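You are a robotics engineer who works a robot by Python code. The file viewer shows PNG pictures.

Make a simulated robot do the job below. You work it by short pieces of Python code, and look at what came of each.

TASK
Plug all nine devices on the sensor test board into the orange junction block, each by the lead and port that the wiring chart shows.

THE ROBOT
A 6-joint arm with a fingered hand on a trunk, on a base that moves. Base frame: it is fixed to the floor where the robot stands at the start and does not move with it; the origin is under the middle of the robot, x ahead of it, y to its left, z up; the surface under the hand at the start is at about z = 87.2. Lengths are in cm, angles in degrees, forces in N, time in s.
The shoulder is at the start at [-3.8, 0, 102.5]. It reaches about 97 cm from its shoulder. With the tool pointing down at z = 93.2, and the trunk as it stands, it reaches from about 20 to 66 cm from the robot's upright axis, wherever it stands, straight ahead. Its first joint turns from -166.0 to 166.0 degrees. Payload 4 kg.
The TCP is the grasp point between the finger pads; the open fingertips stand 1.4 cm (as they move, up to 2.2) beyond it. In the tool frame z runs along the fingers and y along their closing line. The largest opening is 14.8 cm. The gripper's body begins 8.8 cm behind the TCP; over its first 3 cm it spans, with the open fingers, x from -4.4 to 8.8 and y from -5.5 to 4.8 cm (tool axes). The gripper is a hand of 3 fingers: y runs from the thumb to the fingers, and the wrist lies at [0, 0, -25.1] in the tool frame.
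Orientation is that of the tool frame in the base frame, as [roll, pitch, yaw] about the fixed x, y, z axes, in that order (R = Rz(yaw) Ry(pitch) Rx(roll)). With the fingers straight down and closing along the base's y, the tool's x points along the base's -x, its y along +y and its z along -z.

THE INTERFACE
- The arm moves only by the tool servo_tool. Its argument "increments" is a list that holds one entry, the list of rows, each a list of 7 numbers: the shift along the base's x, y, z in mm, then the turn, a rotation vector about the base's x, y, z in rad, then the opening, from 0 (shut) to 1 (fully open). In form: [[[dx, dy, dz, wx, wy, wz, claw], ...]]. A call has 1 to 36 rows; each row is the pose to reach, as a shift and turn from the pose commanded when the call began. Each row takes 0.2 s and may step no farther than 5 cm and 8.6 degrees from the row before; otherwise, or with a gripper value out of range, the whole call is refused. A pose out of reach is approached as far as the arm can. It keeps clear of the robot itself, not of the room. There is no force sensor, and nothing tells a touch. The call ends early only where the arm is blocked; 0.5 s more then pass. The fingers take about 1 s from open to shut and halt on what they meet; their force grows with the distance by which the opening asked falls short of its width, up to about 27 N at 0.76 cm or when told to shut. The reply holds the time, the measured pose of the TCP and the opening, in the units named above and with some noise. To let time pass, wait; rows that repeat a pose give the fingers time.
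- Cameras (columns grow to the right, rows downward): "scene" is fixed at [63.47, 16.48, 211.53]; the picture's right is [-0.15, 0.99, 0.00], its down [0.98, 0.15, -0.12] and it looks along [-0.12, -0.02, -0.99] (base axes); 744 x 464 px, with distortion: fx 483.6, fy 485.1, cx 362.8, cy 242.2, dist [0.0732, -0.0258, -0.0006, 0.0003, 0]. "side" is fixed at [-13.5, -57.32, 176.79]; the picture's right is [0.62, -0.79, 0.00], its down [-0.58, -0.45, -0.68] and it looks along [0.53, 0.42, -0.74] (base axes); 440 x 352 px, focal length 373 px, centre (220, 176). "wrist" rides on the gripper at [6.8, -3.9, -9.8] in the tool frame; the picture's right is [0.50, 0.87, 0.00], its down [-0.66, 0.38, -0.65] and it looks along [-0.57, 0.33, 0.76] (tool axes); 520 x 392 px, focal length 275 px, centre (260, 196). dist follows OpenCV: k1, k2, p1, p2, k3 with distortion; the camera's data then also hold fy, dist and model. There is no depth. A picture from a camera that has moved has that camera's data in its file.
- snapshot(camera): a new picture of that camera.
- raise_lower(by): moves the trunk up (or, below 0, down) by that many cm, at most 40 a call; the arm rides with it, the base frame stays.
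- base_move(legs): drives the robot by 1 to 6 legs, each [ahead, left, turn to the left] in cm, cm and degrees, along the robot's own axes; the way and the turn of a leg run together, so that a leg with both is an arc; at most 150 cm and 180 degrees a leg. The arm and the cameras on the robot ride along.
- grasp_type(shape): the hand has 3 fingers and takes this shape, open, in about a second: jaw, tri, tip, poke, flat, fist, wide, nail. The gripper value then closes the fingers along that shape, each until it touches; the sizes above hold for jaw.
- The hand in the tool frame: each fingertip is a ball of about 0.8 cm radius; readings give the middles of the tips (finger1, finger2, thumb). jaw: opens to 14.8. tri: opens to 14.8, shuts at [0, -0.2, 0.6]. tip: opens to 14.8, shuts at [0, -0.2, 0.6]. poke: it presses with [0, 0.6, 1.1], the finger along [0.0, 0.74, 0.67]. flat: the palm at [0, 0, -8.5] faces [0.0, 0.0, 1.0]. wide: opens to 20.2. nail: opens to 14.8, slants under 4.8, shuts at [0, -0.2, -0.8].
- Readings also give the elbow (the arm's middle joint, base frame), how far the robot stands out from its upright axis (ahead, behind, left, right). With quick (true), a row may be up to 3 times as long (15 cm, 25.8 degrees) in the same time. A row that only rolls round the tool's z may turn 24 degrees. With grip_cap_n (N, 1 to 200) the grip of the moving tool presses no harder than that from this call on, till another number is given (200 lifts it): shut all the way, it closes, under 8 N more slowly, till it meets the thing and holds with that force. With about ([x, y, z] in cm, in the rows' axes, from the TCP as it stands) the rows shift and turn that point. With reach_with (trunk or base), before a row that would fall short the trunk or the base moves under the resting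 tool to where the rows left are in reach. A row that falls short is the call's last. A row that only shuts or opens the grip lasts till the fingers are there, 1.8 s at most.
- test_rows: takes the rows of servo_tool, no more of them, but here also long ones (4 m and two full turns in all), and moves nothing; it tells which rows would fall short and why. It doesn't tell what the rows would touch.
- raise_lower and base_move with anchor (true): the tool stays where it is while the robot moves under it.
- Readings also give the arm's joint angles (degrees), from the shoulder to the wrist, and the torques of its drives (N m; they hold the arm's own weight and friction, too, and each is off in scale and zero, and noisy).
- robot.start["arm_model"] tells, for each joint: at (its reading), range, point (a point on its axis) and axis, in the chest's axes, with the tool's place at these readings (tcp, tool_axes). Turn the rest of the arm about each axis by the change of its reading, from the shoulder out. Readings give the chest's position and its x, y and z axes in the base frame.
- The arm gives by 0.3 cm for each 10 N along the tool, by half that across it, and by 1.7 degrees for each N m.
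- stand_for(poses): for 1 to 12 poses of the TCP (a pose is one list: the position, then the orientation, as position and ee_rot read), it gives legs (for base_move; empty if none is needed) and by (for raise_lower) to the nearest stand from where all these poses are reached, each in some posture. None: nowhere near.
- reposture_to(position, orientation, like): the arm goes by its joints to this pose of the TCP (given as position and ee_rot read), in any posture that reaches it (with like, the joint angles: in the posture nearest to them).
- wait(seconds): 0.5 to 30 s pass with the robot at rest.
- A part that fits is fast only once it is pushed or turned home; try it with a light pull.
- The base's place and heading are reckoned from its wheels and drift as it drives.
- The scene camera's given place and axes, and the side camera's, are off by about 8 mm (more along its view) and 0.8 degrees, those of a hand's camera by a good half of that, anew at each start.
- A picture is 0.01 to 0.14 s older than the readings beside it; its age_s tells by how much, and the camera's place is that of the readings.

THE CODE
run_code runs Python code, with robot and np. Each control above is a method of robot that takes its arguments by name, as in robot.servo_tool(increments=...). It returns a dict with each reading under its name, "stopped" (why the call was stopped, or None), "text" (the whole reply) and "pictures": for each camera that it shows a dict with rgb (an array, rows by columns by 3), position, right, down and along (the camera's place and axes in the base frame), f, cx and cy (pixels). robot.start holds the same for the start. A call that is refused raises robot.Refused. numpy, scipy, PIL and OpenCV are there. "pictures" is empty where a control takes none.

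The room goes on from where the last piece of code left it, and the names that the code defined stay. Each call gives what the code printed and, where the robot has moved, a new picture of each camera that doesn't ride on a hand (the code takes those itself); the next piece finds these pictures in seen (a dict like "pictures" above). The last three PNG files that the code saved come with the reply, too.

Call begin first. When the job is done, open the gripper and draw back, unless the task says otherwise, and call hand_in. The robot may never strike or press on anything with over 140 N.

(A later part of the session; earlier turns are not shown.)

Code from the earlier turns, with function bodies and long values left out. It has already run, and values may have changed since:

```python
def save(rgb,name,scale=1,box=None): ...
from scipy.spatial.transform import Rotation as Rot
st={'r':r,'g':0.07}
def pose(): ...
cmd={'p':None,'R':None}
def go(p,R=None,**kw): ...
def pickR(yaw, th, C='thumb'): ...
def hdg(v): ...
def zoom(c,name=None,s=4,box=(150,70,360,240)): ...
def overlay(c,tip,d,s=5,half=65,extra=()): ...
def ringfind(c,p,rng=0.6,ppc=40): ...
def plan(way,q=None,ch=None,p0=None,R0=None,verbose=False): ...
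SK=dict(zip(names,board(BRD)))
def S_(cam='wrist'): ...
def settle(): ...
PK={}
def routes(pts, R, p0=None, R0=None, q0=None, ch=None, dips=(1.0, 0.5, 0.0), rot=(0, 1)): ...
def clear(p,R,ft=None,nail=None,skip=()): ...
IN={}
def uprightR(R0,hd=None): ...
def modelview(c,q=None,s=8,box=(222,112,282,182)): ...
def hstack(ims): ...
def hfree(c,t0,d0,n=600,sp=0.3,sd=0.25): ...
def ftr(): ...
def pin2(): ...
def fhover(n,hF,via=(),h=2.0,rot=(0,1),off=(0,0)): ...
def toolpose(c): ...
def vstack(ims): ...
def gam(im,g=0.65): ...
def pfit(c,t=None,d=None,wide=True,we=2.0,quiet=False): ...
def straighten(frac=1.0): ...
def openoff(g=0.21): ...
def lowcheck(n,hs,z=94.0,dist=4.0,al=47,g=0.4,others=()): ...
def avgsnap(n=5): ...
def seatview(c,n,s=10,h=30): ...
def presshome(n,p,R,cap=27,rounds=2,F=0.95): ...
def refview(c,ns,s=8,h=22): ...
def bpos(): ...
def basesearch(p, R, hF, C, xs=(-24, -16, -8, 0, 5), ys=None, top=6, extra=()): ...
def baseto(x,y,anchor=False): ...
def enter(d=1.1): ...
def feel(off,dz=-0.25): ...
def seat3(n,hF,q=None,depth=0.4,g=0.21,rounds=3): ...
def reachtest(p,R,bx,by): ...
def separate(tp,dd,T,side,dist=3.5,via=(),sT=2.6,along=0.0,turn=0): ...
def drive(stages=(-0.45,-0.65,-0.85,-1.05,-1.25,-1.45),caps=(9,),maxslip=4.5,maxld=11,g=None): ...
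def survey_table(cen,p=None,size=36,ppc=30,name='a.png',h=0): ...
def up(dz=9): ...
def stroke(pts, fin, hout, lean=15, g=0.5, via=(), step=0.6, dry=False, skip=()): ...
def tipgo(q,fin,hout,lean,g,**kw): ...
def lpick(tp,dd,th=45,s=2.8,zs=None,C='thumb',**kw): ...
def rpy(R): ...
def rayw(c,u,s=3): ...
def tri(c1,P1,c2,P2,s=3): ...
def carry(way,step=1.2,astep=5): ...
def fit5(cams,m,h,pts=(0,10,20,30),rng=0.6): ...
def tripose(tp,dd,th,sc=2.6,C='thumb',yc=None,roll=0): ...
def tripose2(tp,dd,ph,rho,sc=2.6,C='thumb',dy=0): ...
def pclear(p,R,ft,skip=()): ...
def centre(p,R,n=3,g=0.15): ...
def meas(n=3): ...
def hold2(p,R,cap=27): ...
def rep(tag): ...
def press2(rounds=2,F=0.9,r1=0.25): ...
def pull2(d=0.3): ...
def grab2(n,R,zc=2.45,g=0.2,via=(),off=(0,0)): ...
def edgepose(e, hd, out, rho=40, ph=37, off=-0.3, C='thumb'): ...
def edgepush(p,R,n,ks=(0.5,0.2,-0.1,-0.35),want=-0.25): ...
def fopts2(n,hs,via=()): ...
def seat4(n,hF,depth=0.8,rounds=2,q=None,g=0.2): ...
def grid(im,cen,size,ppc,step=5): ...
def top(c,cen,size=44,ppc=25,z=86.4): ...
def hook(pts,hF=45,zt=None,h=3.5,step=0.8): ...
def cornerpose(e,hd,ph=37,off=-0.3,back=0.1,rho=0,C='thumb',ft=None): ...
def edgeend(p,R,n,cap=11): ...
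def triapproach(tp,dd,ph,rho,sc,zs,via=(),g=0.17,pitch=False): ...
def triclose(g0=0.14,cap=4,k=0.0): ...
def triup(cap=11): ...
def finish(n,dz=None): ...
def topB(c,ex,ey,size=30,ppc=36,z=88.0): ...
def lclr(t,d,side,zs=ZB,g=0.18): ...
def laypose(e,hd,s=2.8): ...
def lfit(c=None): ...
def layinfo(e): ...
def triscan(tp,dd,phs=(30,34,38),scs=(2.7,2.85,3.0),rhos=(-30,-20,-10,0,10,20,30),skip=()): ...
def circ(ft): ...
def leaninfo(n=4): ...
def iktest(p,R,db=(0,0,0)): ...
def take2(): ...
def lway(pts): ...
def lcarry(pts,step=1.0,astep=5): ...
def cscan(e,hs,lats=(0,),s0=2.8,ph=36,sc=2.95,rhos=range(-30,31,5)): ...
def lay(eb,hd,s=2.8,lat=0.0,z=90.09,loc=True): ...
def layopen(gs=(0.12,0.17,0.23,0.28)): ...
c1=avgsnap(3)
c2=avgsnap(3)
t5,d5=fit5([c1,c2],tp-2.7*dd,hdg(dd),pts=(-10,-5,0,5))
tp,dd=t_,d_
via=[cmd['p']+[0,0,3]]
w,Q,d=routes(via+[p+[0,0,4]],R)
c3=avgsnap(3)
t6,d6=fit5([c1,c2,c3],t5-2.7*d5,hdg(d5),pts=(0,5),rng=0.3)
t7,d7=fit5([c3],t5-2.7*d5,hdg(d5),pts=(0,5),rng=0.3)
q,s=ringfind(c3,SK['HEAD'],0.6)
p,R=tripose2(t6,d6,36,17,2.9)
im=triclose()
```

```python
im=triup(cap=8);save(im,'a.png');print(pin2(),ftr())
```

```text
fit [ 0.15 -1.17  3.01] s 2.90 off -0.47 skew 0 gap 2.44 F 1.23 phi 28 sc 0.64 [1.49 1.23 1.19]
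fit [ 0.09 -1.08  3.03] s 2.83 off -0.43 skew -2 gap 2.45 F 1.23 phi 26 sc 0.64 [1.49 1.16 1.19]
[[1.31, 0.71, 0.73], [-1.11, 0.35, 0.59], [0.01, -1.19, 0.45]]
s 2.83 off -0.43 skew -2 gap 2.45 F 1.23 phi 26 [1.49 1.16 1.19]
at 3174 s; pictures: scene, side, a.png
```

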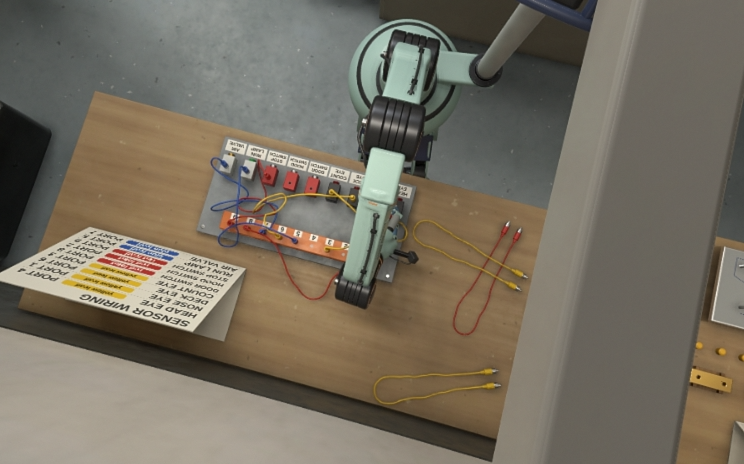

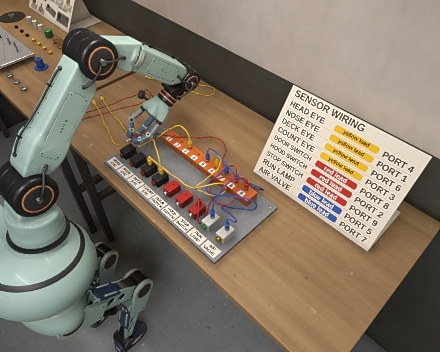

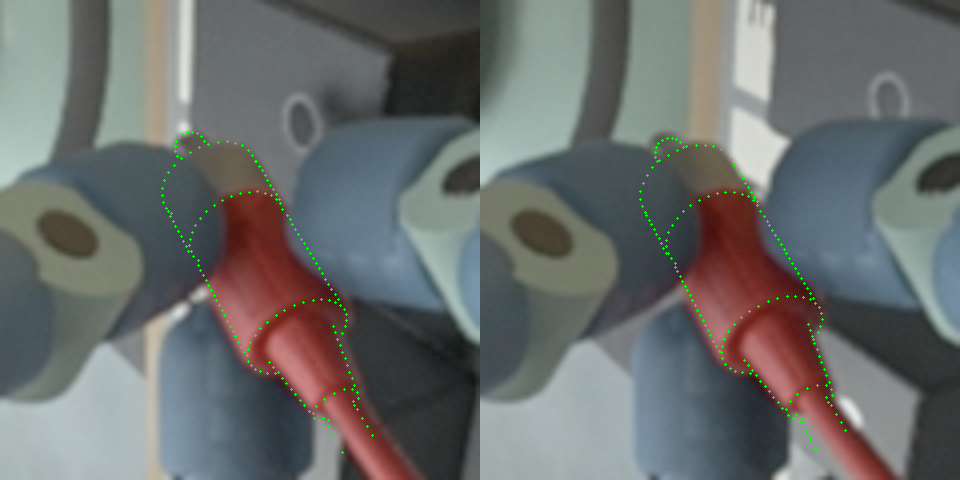

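```python
R1=uprightR(pickR(165,0,'thumb'));Rm=Rot.from_rotvec(0.6*Rot.from_matrix(R1@cmd['R'].T).as_rotvec()).as_matrix()@cmd['R']
way=[(cmd['p']+[2,-1,4],Rm),(np.array([52,13,106.]),R1),(np.array([56,2,109.]),R1),(np.array([52,-11,108.]),R1),(np.array([44,-9,105.]),R1)]
bad,Q=plan(way);print(bad,Q.min(0),Q.max(0),[clear(*w)[:2] for w in way])
fopts2('DOOR',(150,172,190,210,232),[w[0] for w in way])
```

```text
None [  1.55 -12.47  92.38  -1.89  39.   -53.14] [ 50.33  25.53 117.07  33.13  99.31  27.51] [(7.46, 'HEAD'), (12.81, 'plug p3'), (13.97, 'plug p3'), (12.72, 'plug p7'), (11.15, 'plug p6')]
150 cam 86 (0.67, 'DOOR') (2.46, 'COUNT', 3) (2.41, 'COUNT', 3) (9, array([ 44., -17., 140.,  33.,  27., -40.]))
172 cam 108 (0.67, 'DOOR') (1.89, 'COUNT', 3) (1.59, 'COUNT', 2) (31, array([ 52., -12., 137.,  46.,  39., -77.]))
190 cam 126 (0.67, 'DOOR') (1.87, 'COUNT', 2) (1.36, 'COUNT', 2) (49, array([ 56.,  -8., 133.,  46.,  49., -96.]))
210 cam 146 (0.67, 'DOOR') (2.19, 'COUNT', 2) (1.81, 'COUNT', 2) (69, array([  57.,   -2.,  126.,   42.,   58., -112.]))
232 cam 168 (0.67, 'DOOR') (2.92, 'COUNT', 2) (2.6, 'COUNT', 1) (91, array([  55.,    4.,  119.,   36.,   67., -127.]))
at 3174 s; pictures: none, as the robot has not moved
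```

```python
im=carry(way,step=1.5);save(im,'a.png')
```

```text
None [ 50.  -4. 114.  33.  48. -53.] [(7.46, 'HEAD'), (12.81, 'plug p3'), (13.97, 'plug p3'), (12.72, 'plug p7'), (11.15, 'plug p6')]
fit [ 0.1 -1.1  3.1] s 2.90 off -0.45 skew -2 gap 2.45 F 1.22 phi 25 sc 0.68 [1.49 1.16 1.19]
fit [ 0.11 -1.09  3.1 ] s 2.90 off -0.42 skew -2 gap 2.45 F 1.23 phi 25 sc 0.69 [1.49 1.16 1.19]
fit [ 0.11 -1.07  3.11] s 2.89 off -0.43 skew -2 gap 2.45 F 1.23 phi 25 sc 0.64 [1.49 1.16 1.19]
fit [ 0.07 -1.04  3.17] s 2.94 off -0.46 skew -2 gap 2.40 F 1.27 phi 25 sc 0.74 [1.49 1.19 1.19]
fit [ 0.06 -1.03  3.16] s 2.93 off -0.46 skew -2 gap 2.40 F 1.27 phi 25 sc 0.75 [1.49 1.19 1.19]
at 3188 s; pictures: scene, side, a.png
```

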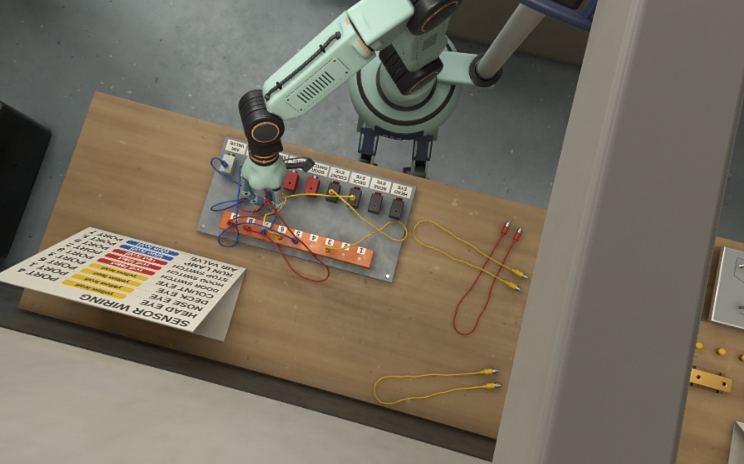

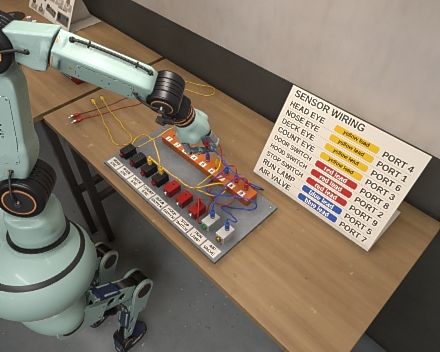

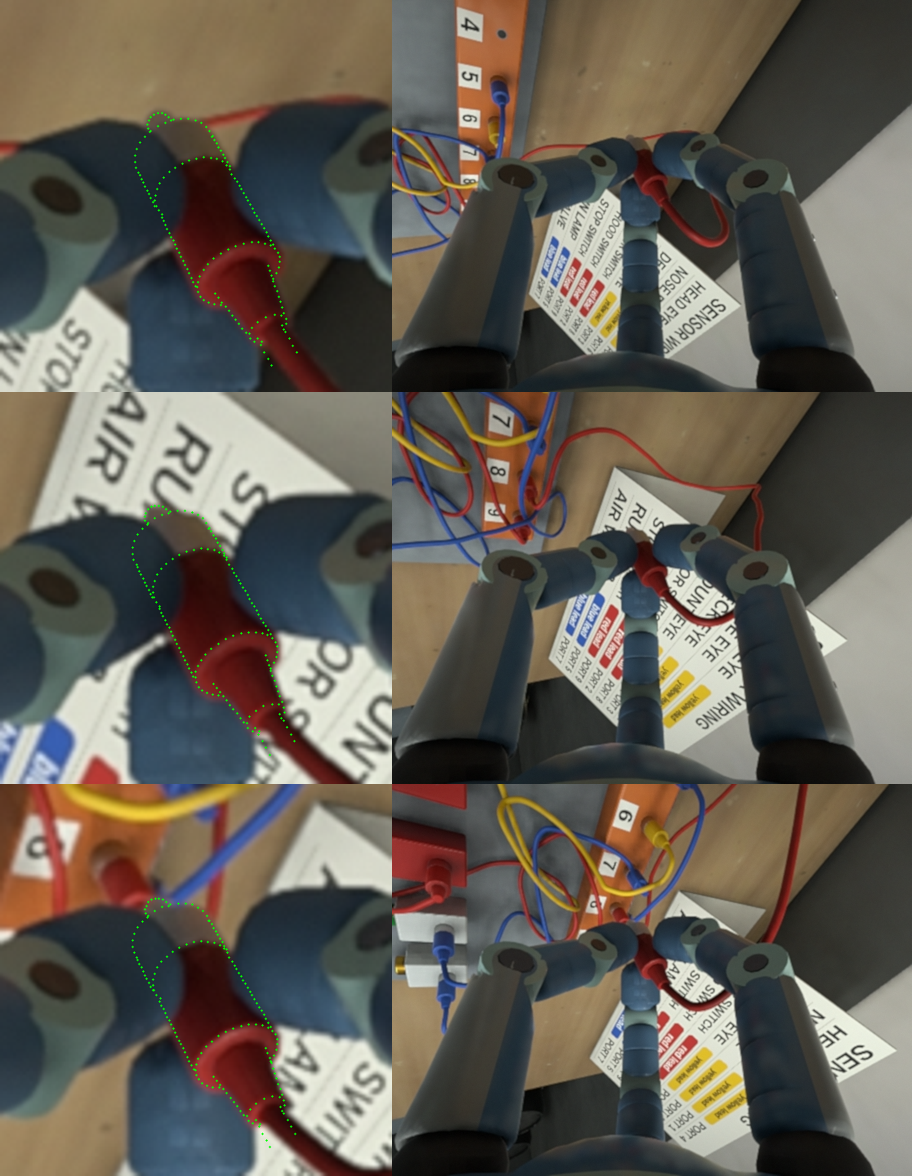

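```python
im=fhover('DOOR',165,[np.array([39,-6,101.])],h=2.2);save(im,'a.png');print(pin2(),ftr())
```

```text
fit [ 0.05 -0.99  3.18] s 2.92 off -0.46 skew -2 gap 2.44 F 1.25 phi 23 sc 0.74 [1.49 1.19 1.19]
board shift [-0.15  0.1 ] yaw 0.00 n 2 res med 0.03 max 0.03
socket [-0.01 -0.02  0.  ] 1.69
(1.13, 'DOOR', 14)
s 2.92 off -0.46 skew -2 gap 2.44 F 1.25 phi 23 [1.49 1.19 1.19]
at 3194 s; pictures: scene, side, a.png
```

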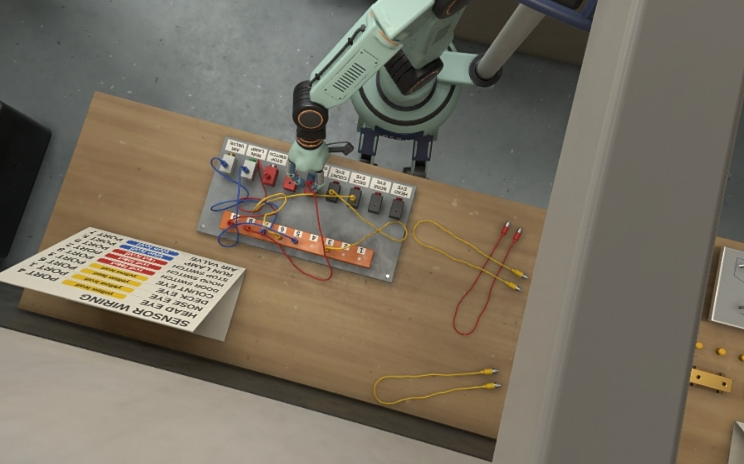

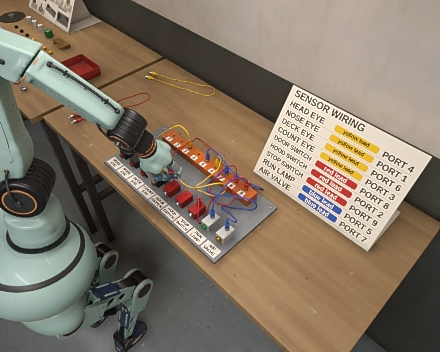

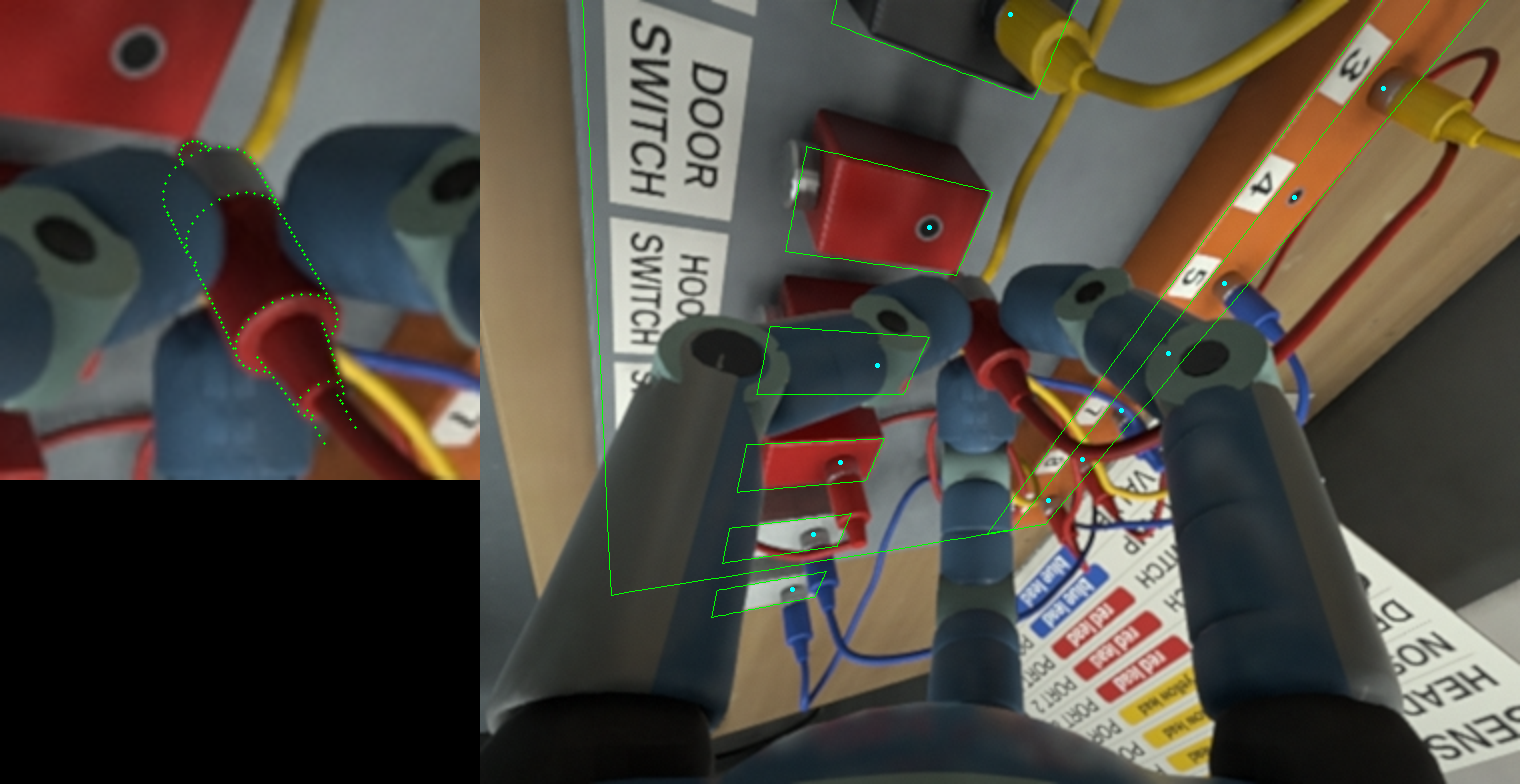

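```python
im=enter(d=0.95);save(im,'a.png')
```

```text
[[0.05, -0.99, 3.18], [0.05, -0.99, 3.18], [0.05, -1.0, 3.18]] s 2.92 off -0.47 skew -2 gap 2.44 F 1.25 phi 23
touch 0.47:-0.0 0.34:-0.6 0.21:0.3 0.08:0.0 -0.05:0.3 -0.18:0.7 -0.31:2.3 pose z -0.09
fit [-0.26 -0.68  2.9 ] s 2.57 off -0.53 skew -8 gap 2.42 F 1.19 phi 20 sc 0.60 [1.48 1.23 1.13]
zc -0.17 tip-q [ 0.75 -1.43] expected [ 0.55 -0.78] ring 1.57 [-0.06  0.01] tip z by fit 0.28
dz -0.10 depth -0.15 load 2.5 by load 0.03 [-0.03  0.02]
dz -0.25 depth -0.12 load 5.6 by load 0.08 [-0.05  0.02]
fit [ 0.11 -0.75  3.18] s 2.86 off -0.37 skew -0 gap 2.34 F 1.28 phi 21 sc 0.73 [1.48 1.14 1.13]
[ 0.2 -0.4] tip [0.01 0.64 0.08]
at 3205 s; pictures: scene, side, a.png
```

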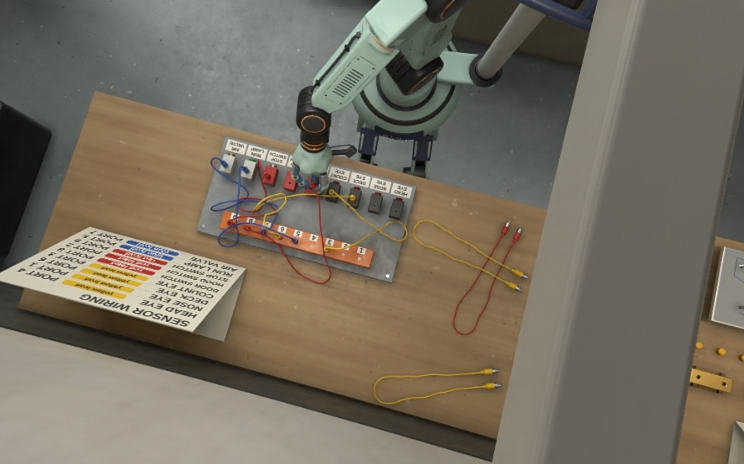

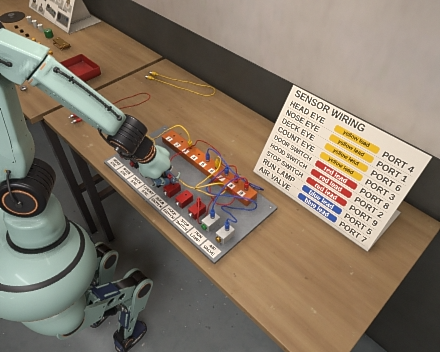

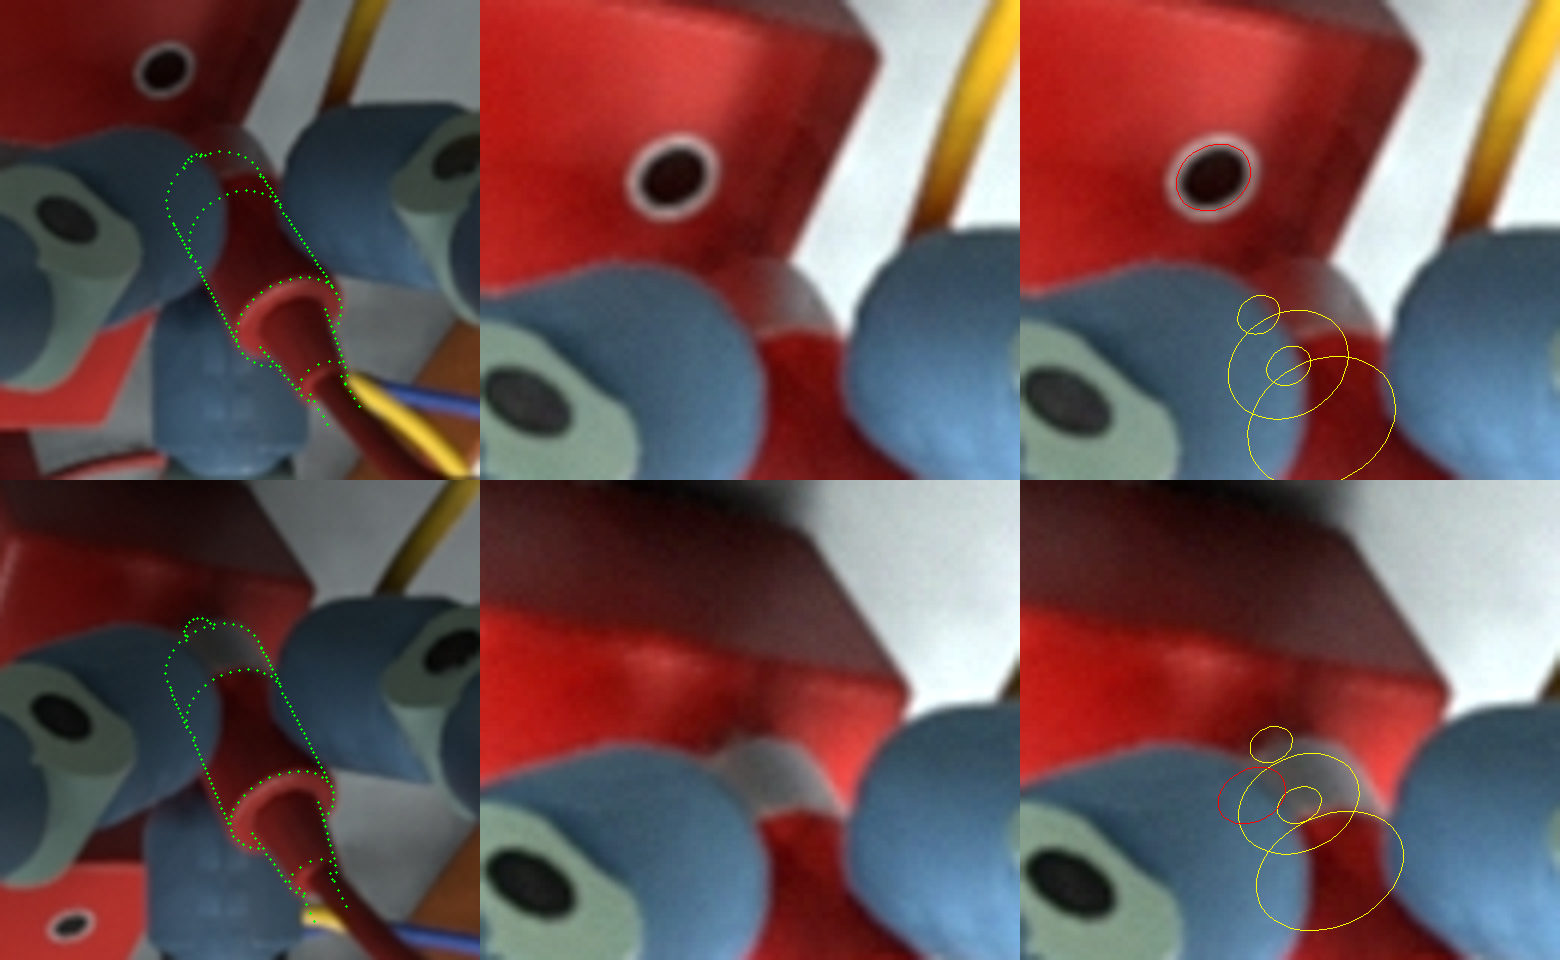

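```python
zt=IN['p0'][2];go(cmd['p']+[0,0,1.0],step=0.3);go(cmd['p']+[0.6,-0.9,1.2],step=0.5,hold=1);settle();c=avgsnap(3)
i1=pfit(c);a=(PK['htp'].copy(),PK['hd'].copy());i2=hfree(c,*a,sp=0.15,sd=0.1);print(pin2(),st['r']['fingertips'])
save(hstack([gam(i1),gam(i2),gam(zoom(c,s=6,box=(205,115,295,205)))]),'a.png')
```

```text
fit [ 0.05 -0.86  3.21] s 2.94 off -0.44 skew -1 gap 2.34 F 1.21 phi 21 sc 0.74 [1.48 1.14 1.13]
free fit [ 0.17 -0.91  2.94] [-0.06 -0.34  0.94] phi 20.3 score 0.74
s 2.69 off -0.64 skew -2 gap 2.34 F 1.07 phi 20 [[1.3, 0.7, 0.69], [-1.03, 0.49, 0.56], [-0.01, -1.13, 0.56]]
at 3208 s; pictures: scene, side, a.png
```

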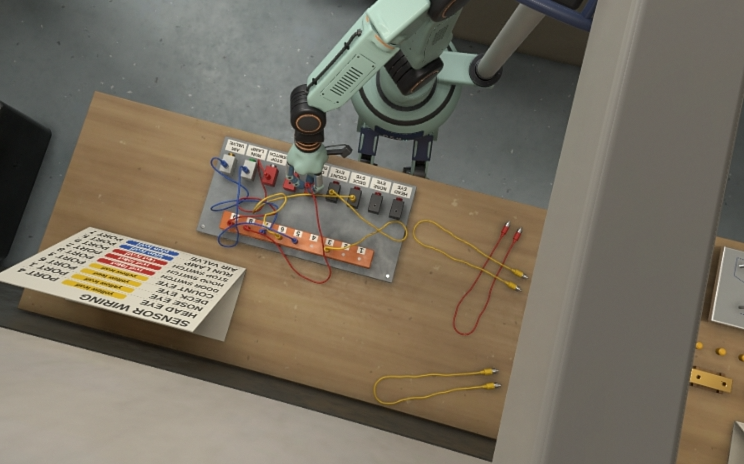

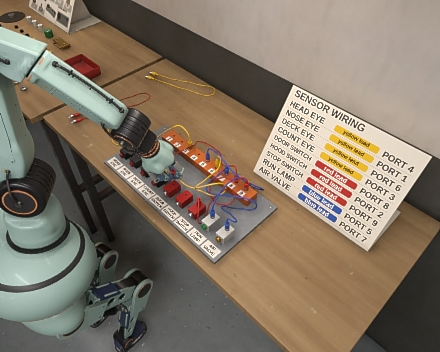

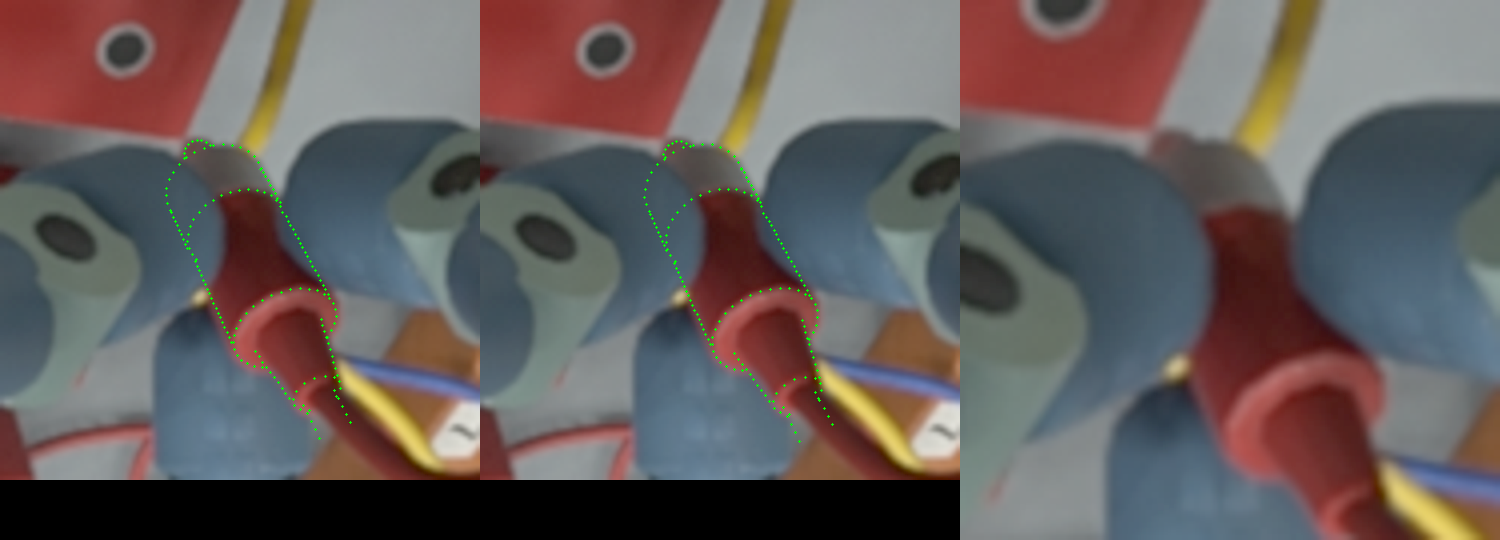

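```python
PK['htp'],PK['hd']=a
def aim(dzc=-0.1,h=0.55):
    R=uprightR(cmd['R']);IN['R']=R;t=PK['htp'].copy();d=PK['hd'].copy();p=IN['qs']-R@t
    go(p+[0,0,h+0.5],R,step=0.4,astep=3);go(p+[0,0,h],R,step=0.25,hold=2);settle();E=[];Q=[]
    for i in range(4):
        c=S_();E.append(pose()[0]+pose()[1]@t-(cmd['p']+R@t));q,s=ringfind(c,IN['qs'],0.35);Q.append(np.r_[q-IN['qs'],s])
    e=np.mean(E,0);Q=np.mean(Q,0);print('err',e,'ring',Q)
    dq=Q[:3] if Q[3]>1.3 else np.zeros(3)
    IN['p0']=p+[dq[0]-e[0],dq[1]-e[1],dzc];IN['c']=c;return modelview(c,IN['qs']+dq,s=6,box=(200,95,290,175))
i1=aim();ld,c=feel((0,0),-0.3);save(vstack([i1,modelview(c,IN['qs'],s=6,box=(200,95,290,175))]),'a.png')
```

```text
err [-0.08  0.02  0.14] ring [ 0.17 -0.11  0.    1.6 ]
off [0 0] load 1.3 depth 0.14 [-0.19 -0.03] slip [0.6 1.6]
at 3214 s; pictures: scene, side, a.png
```

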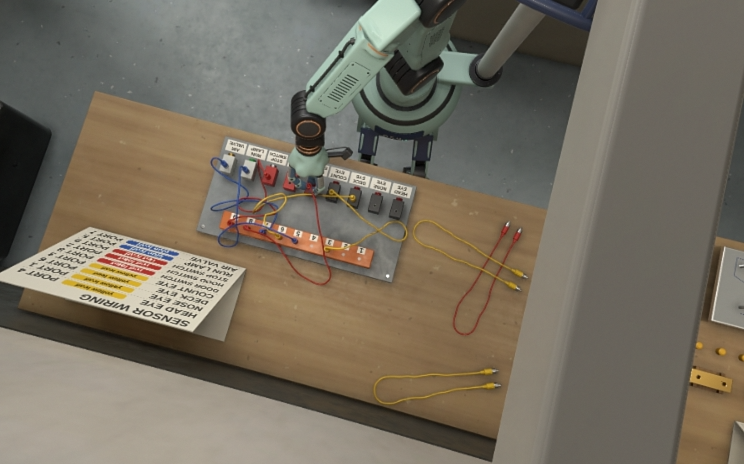

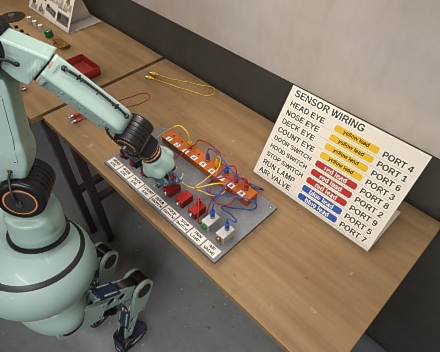

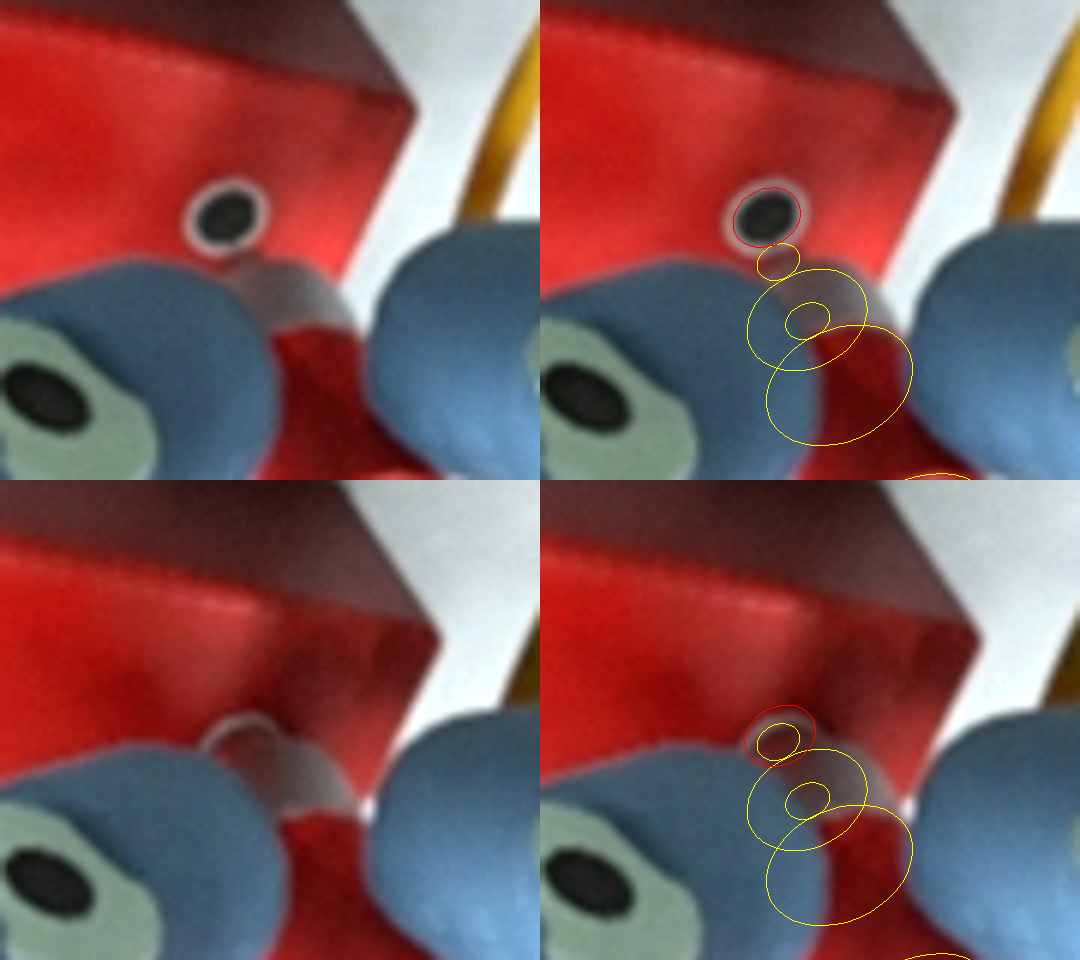

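```python
im=drive(stages=(-0.5,-0.7,-0.9),caps=(11,),maxld=8,maxslip=5);save(im,'a.png');o=leaninfo()
```

```text
fit [-0.2  -0.77  2.87] s 2.55 off -0.54 skew -5 gap 2.22 F 1.00 phi 21 sc 0.63 [1.36 1.14 0.97]
dz -0.50 depth 0.28 load 3.7 by load 0.39 [-0.09 -0.01]
    slip [0.6 0.2] s 2.84 off -0.36 skew 1 gap 2.22 F 1.24 phi 23 [1.36 1.14 1.03] clr 1.34 tip [ 0.13 -0.09 -0.32]
dz -0.70 depth 0.37 load 4.1 by load 0.58 [-0.07 -0.16]
    slip [0.6 0.4] s 2.83 off -0.43 skew -1 gap 2.22 F 1.23 phi 22 [1.43 1.14 1.03] clr 1.25 tip [ 0.13 -0.11 -0.25]
dz -0.90 depth 0.42 load 6.0 by load 0.72 [-0.08 -0.07]
    slip [1.2 1.2] s 2.79 off -0.39 skew -3 gap 2.24 F 1.26 phi 21 [1.44 1.14 1.03] clr 1.2 tip [ 0.09 -0.13 -0.41]
tripod centre - socket [ 0.18 -0.24  2.34] r 1.22 ring shift [0.05 0.27] 0.84 tool z [ 0.36 -0.05 -0.93]
at 3217 s; pictures: scene, side, a.png
```

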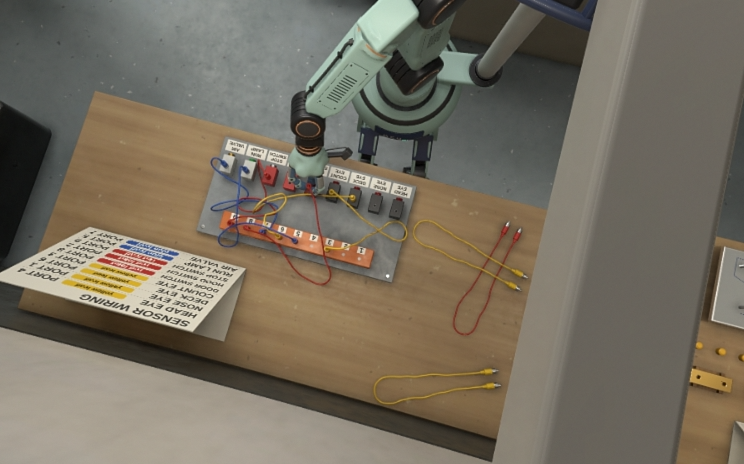

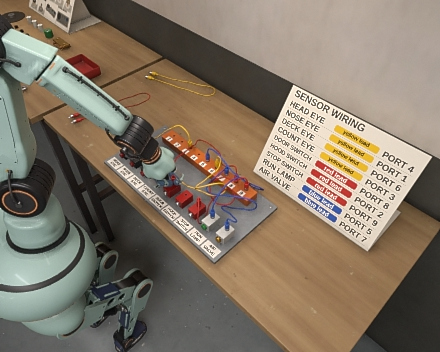

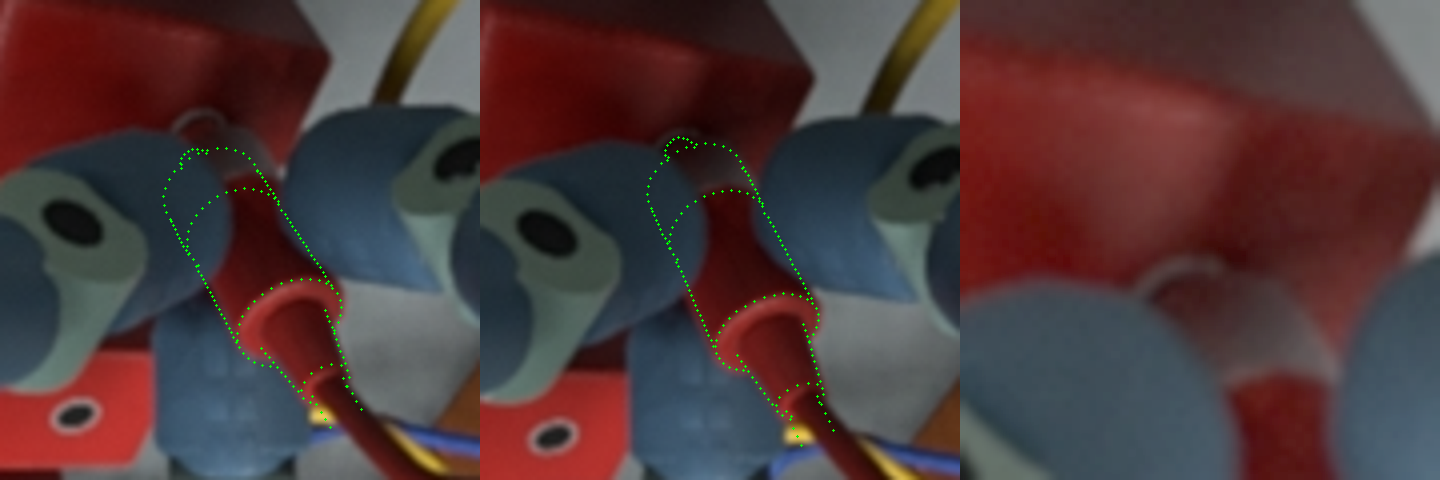

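```python
IN['off']=np.array([-0.05,0.1])
im=drive(stages=(-1.1,-1.3,-1.5),caps=(13,),maxld=13,maxslip=5);save(im,'a.png');o=leaninfo()
```

```text
fit [-0.18 -0.49  2.68] s 2.38 off -0.54 skew -6 gap 2.20 F 1.13 phi 18 sc 0.59 [1.44 1.09 1.03]
dz -1.10 depth 0.57 load 9.3 by load 0.82 [-0.13 -0.13]
    slip [0.4 0.2] s 2.38 off -0.53 skew -7 gap 2.20 F 1.14 phi 18 [1.44 1.09 1.03] clr 1.05 tip [ 0.06 -0.36 -0.05]
dz -1.30 depth 0.76 load 8.3 by load 1.05 [-0.16  0.02]
    slip [-0.2 -0.6] s 2.13 off -0.59 skew -10 gap 2.20 F 1.10 phi 18 [1.44 1.09 1.03] clr 0.86 tip [ 0.16 -0.54 -0.03]
dz -1.50 depth 0.91 load 8.1 by load 1.26 [-0.06 -0.09]
    slip [ 0.2 -0.4] s 2.05 off -0.62 skew -11 gap 2.20 F 1.07 phi 19 [1.44 1.09 1.03] clr 0.71 tip [ 0.23 -0.45 -0.08]
tripod centre - socket [ 0.12 -0.13  1.88] r 1.21 ring shift [0.24 0.31] 0.92 tool z [ 0.36 -0.05 -0.93]
at 3220 s; pictures: scene, side, a.png
```

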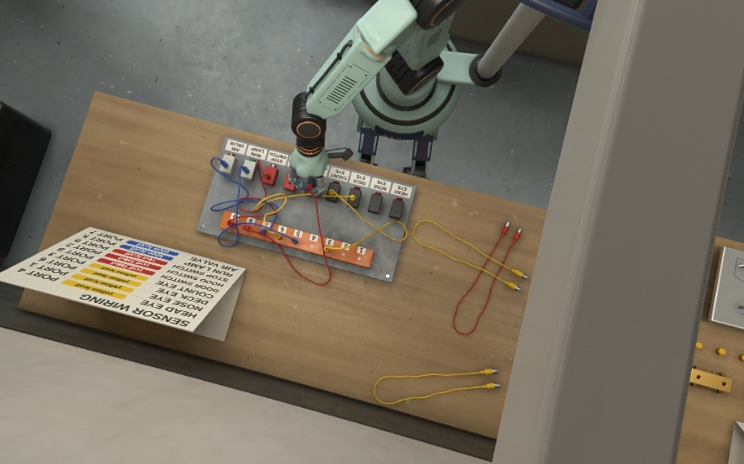

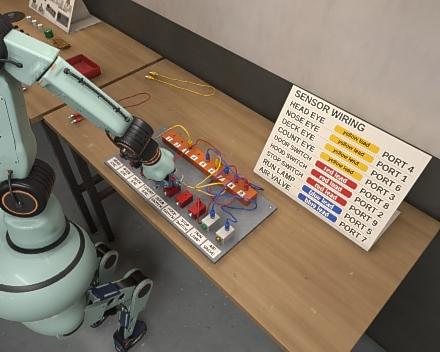

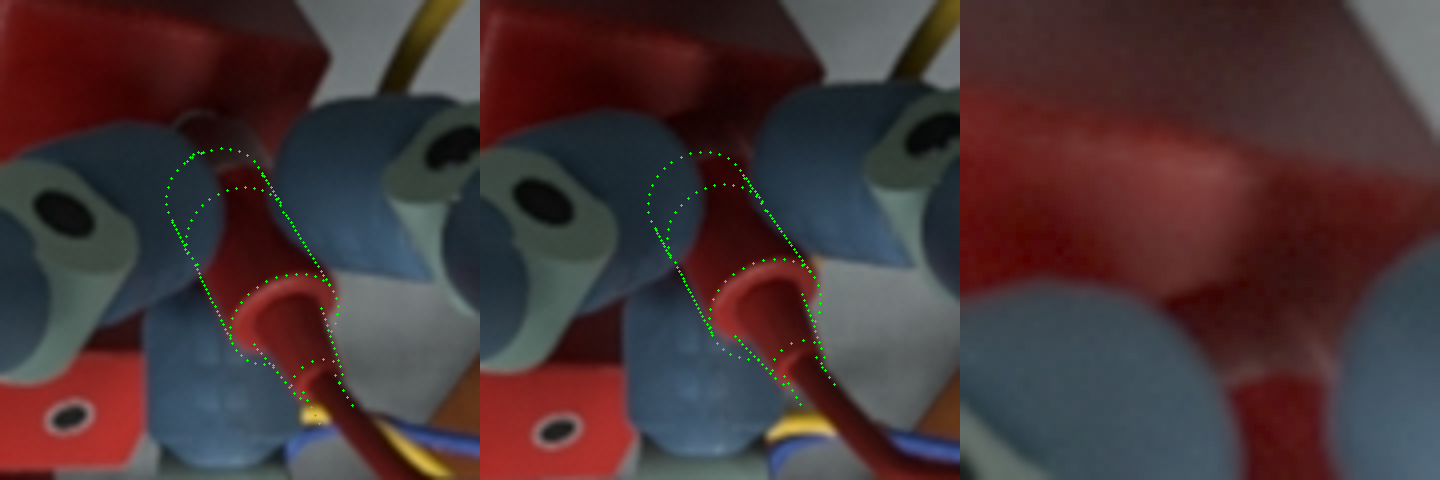

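```python
i1=openoff(0.21);i2=seat4('DOOR',172,depth=0.8,rounds=1);save(vstack([gam(i1),i2]),'a.png')
```

```text
DOOR stand fit [ 0.11  0.15  0.54  0.2  -0.1 ] 0.43
(1.54, 'COUNT', 2) (1.08, 'DOOR', 14)
radii [1.38 1.4  1.12] off [ 0.18 -0.04]
radii [1.31 1.37 1.2 ] off [ 0.09 -0.05]
radii [1.31 1.37 1.2 ] [1.29 1.27 1.16] err [-0.18 -0.14  0.05]
press -0.17 (12) | wig -0.20 (14) | free -0.21 (-1) | [1.27 1.19 0.96]
at 3246 s; pictures: scene, side, a.png
```

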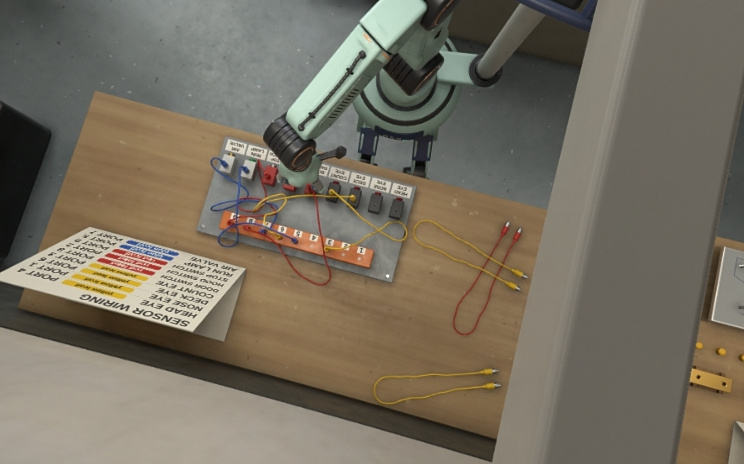

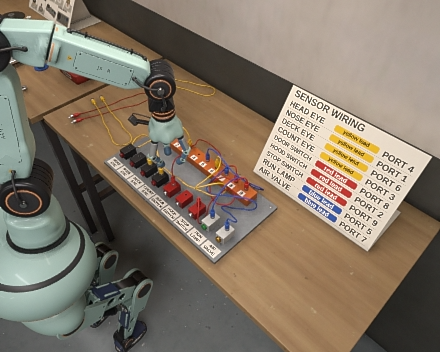

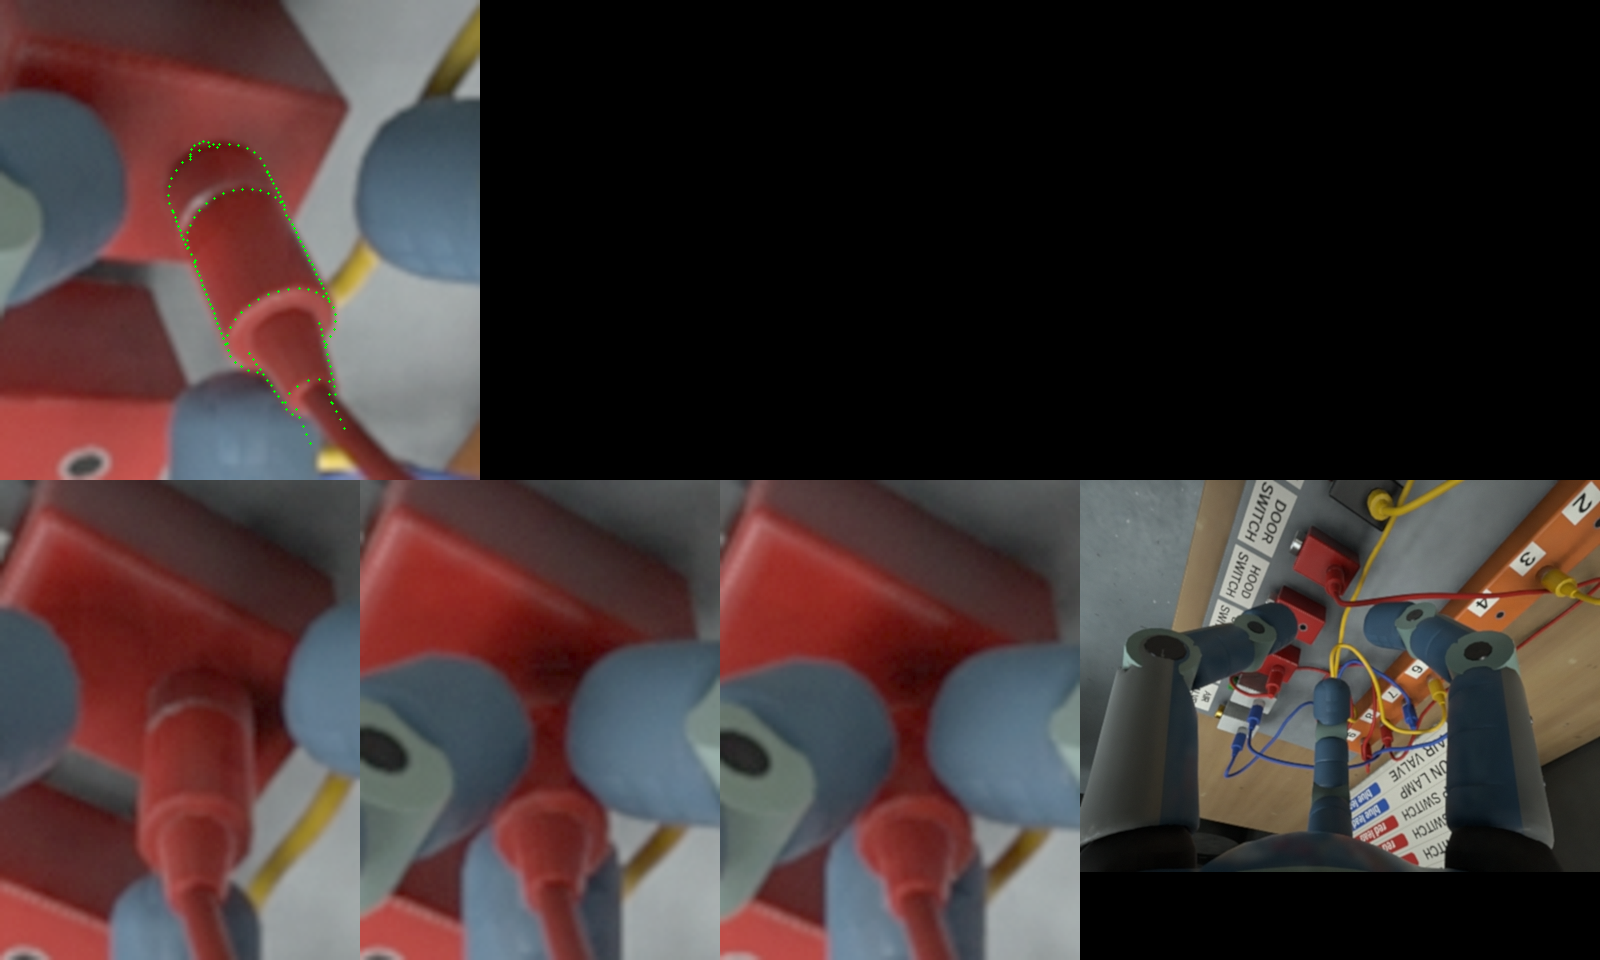

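```python
go(cmd['p']+[0,0,3],g=0.6)
im=lowcheck('DOOR',(215,225,235,205),z=95,dist=6.5,al=47,g=0.6);c=avgsnap();save(vstack([seatview(c,'DOOR',s=8,h=28),seatview(c,'COUNT',s=8,h=28)]),'a.png');save(c['rgb'],'b.png',2)
```

```text
215 (1.51, 'plug STOP', 16) True
at 3257 s; pictures: scene, side, a.png, b.png
```

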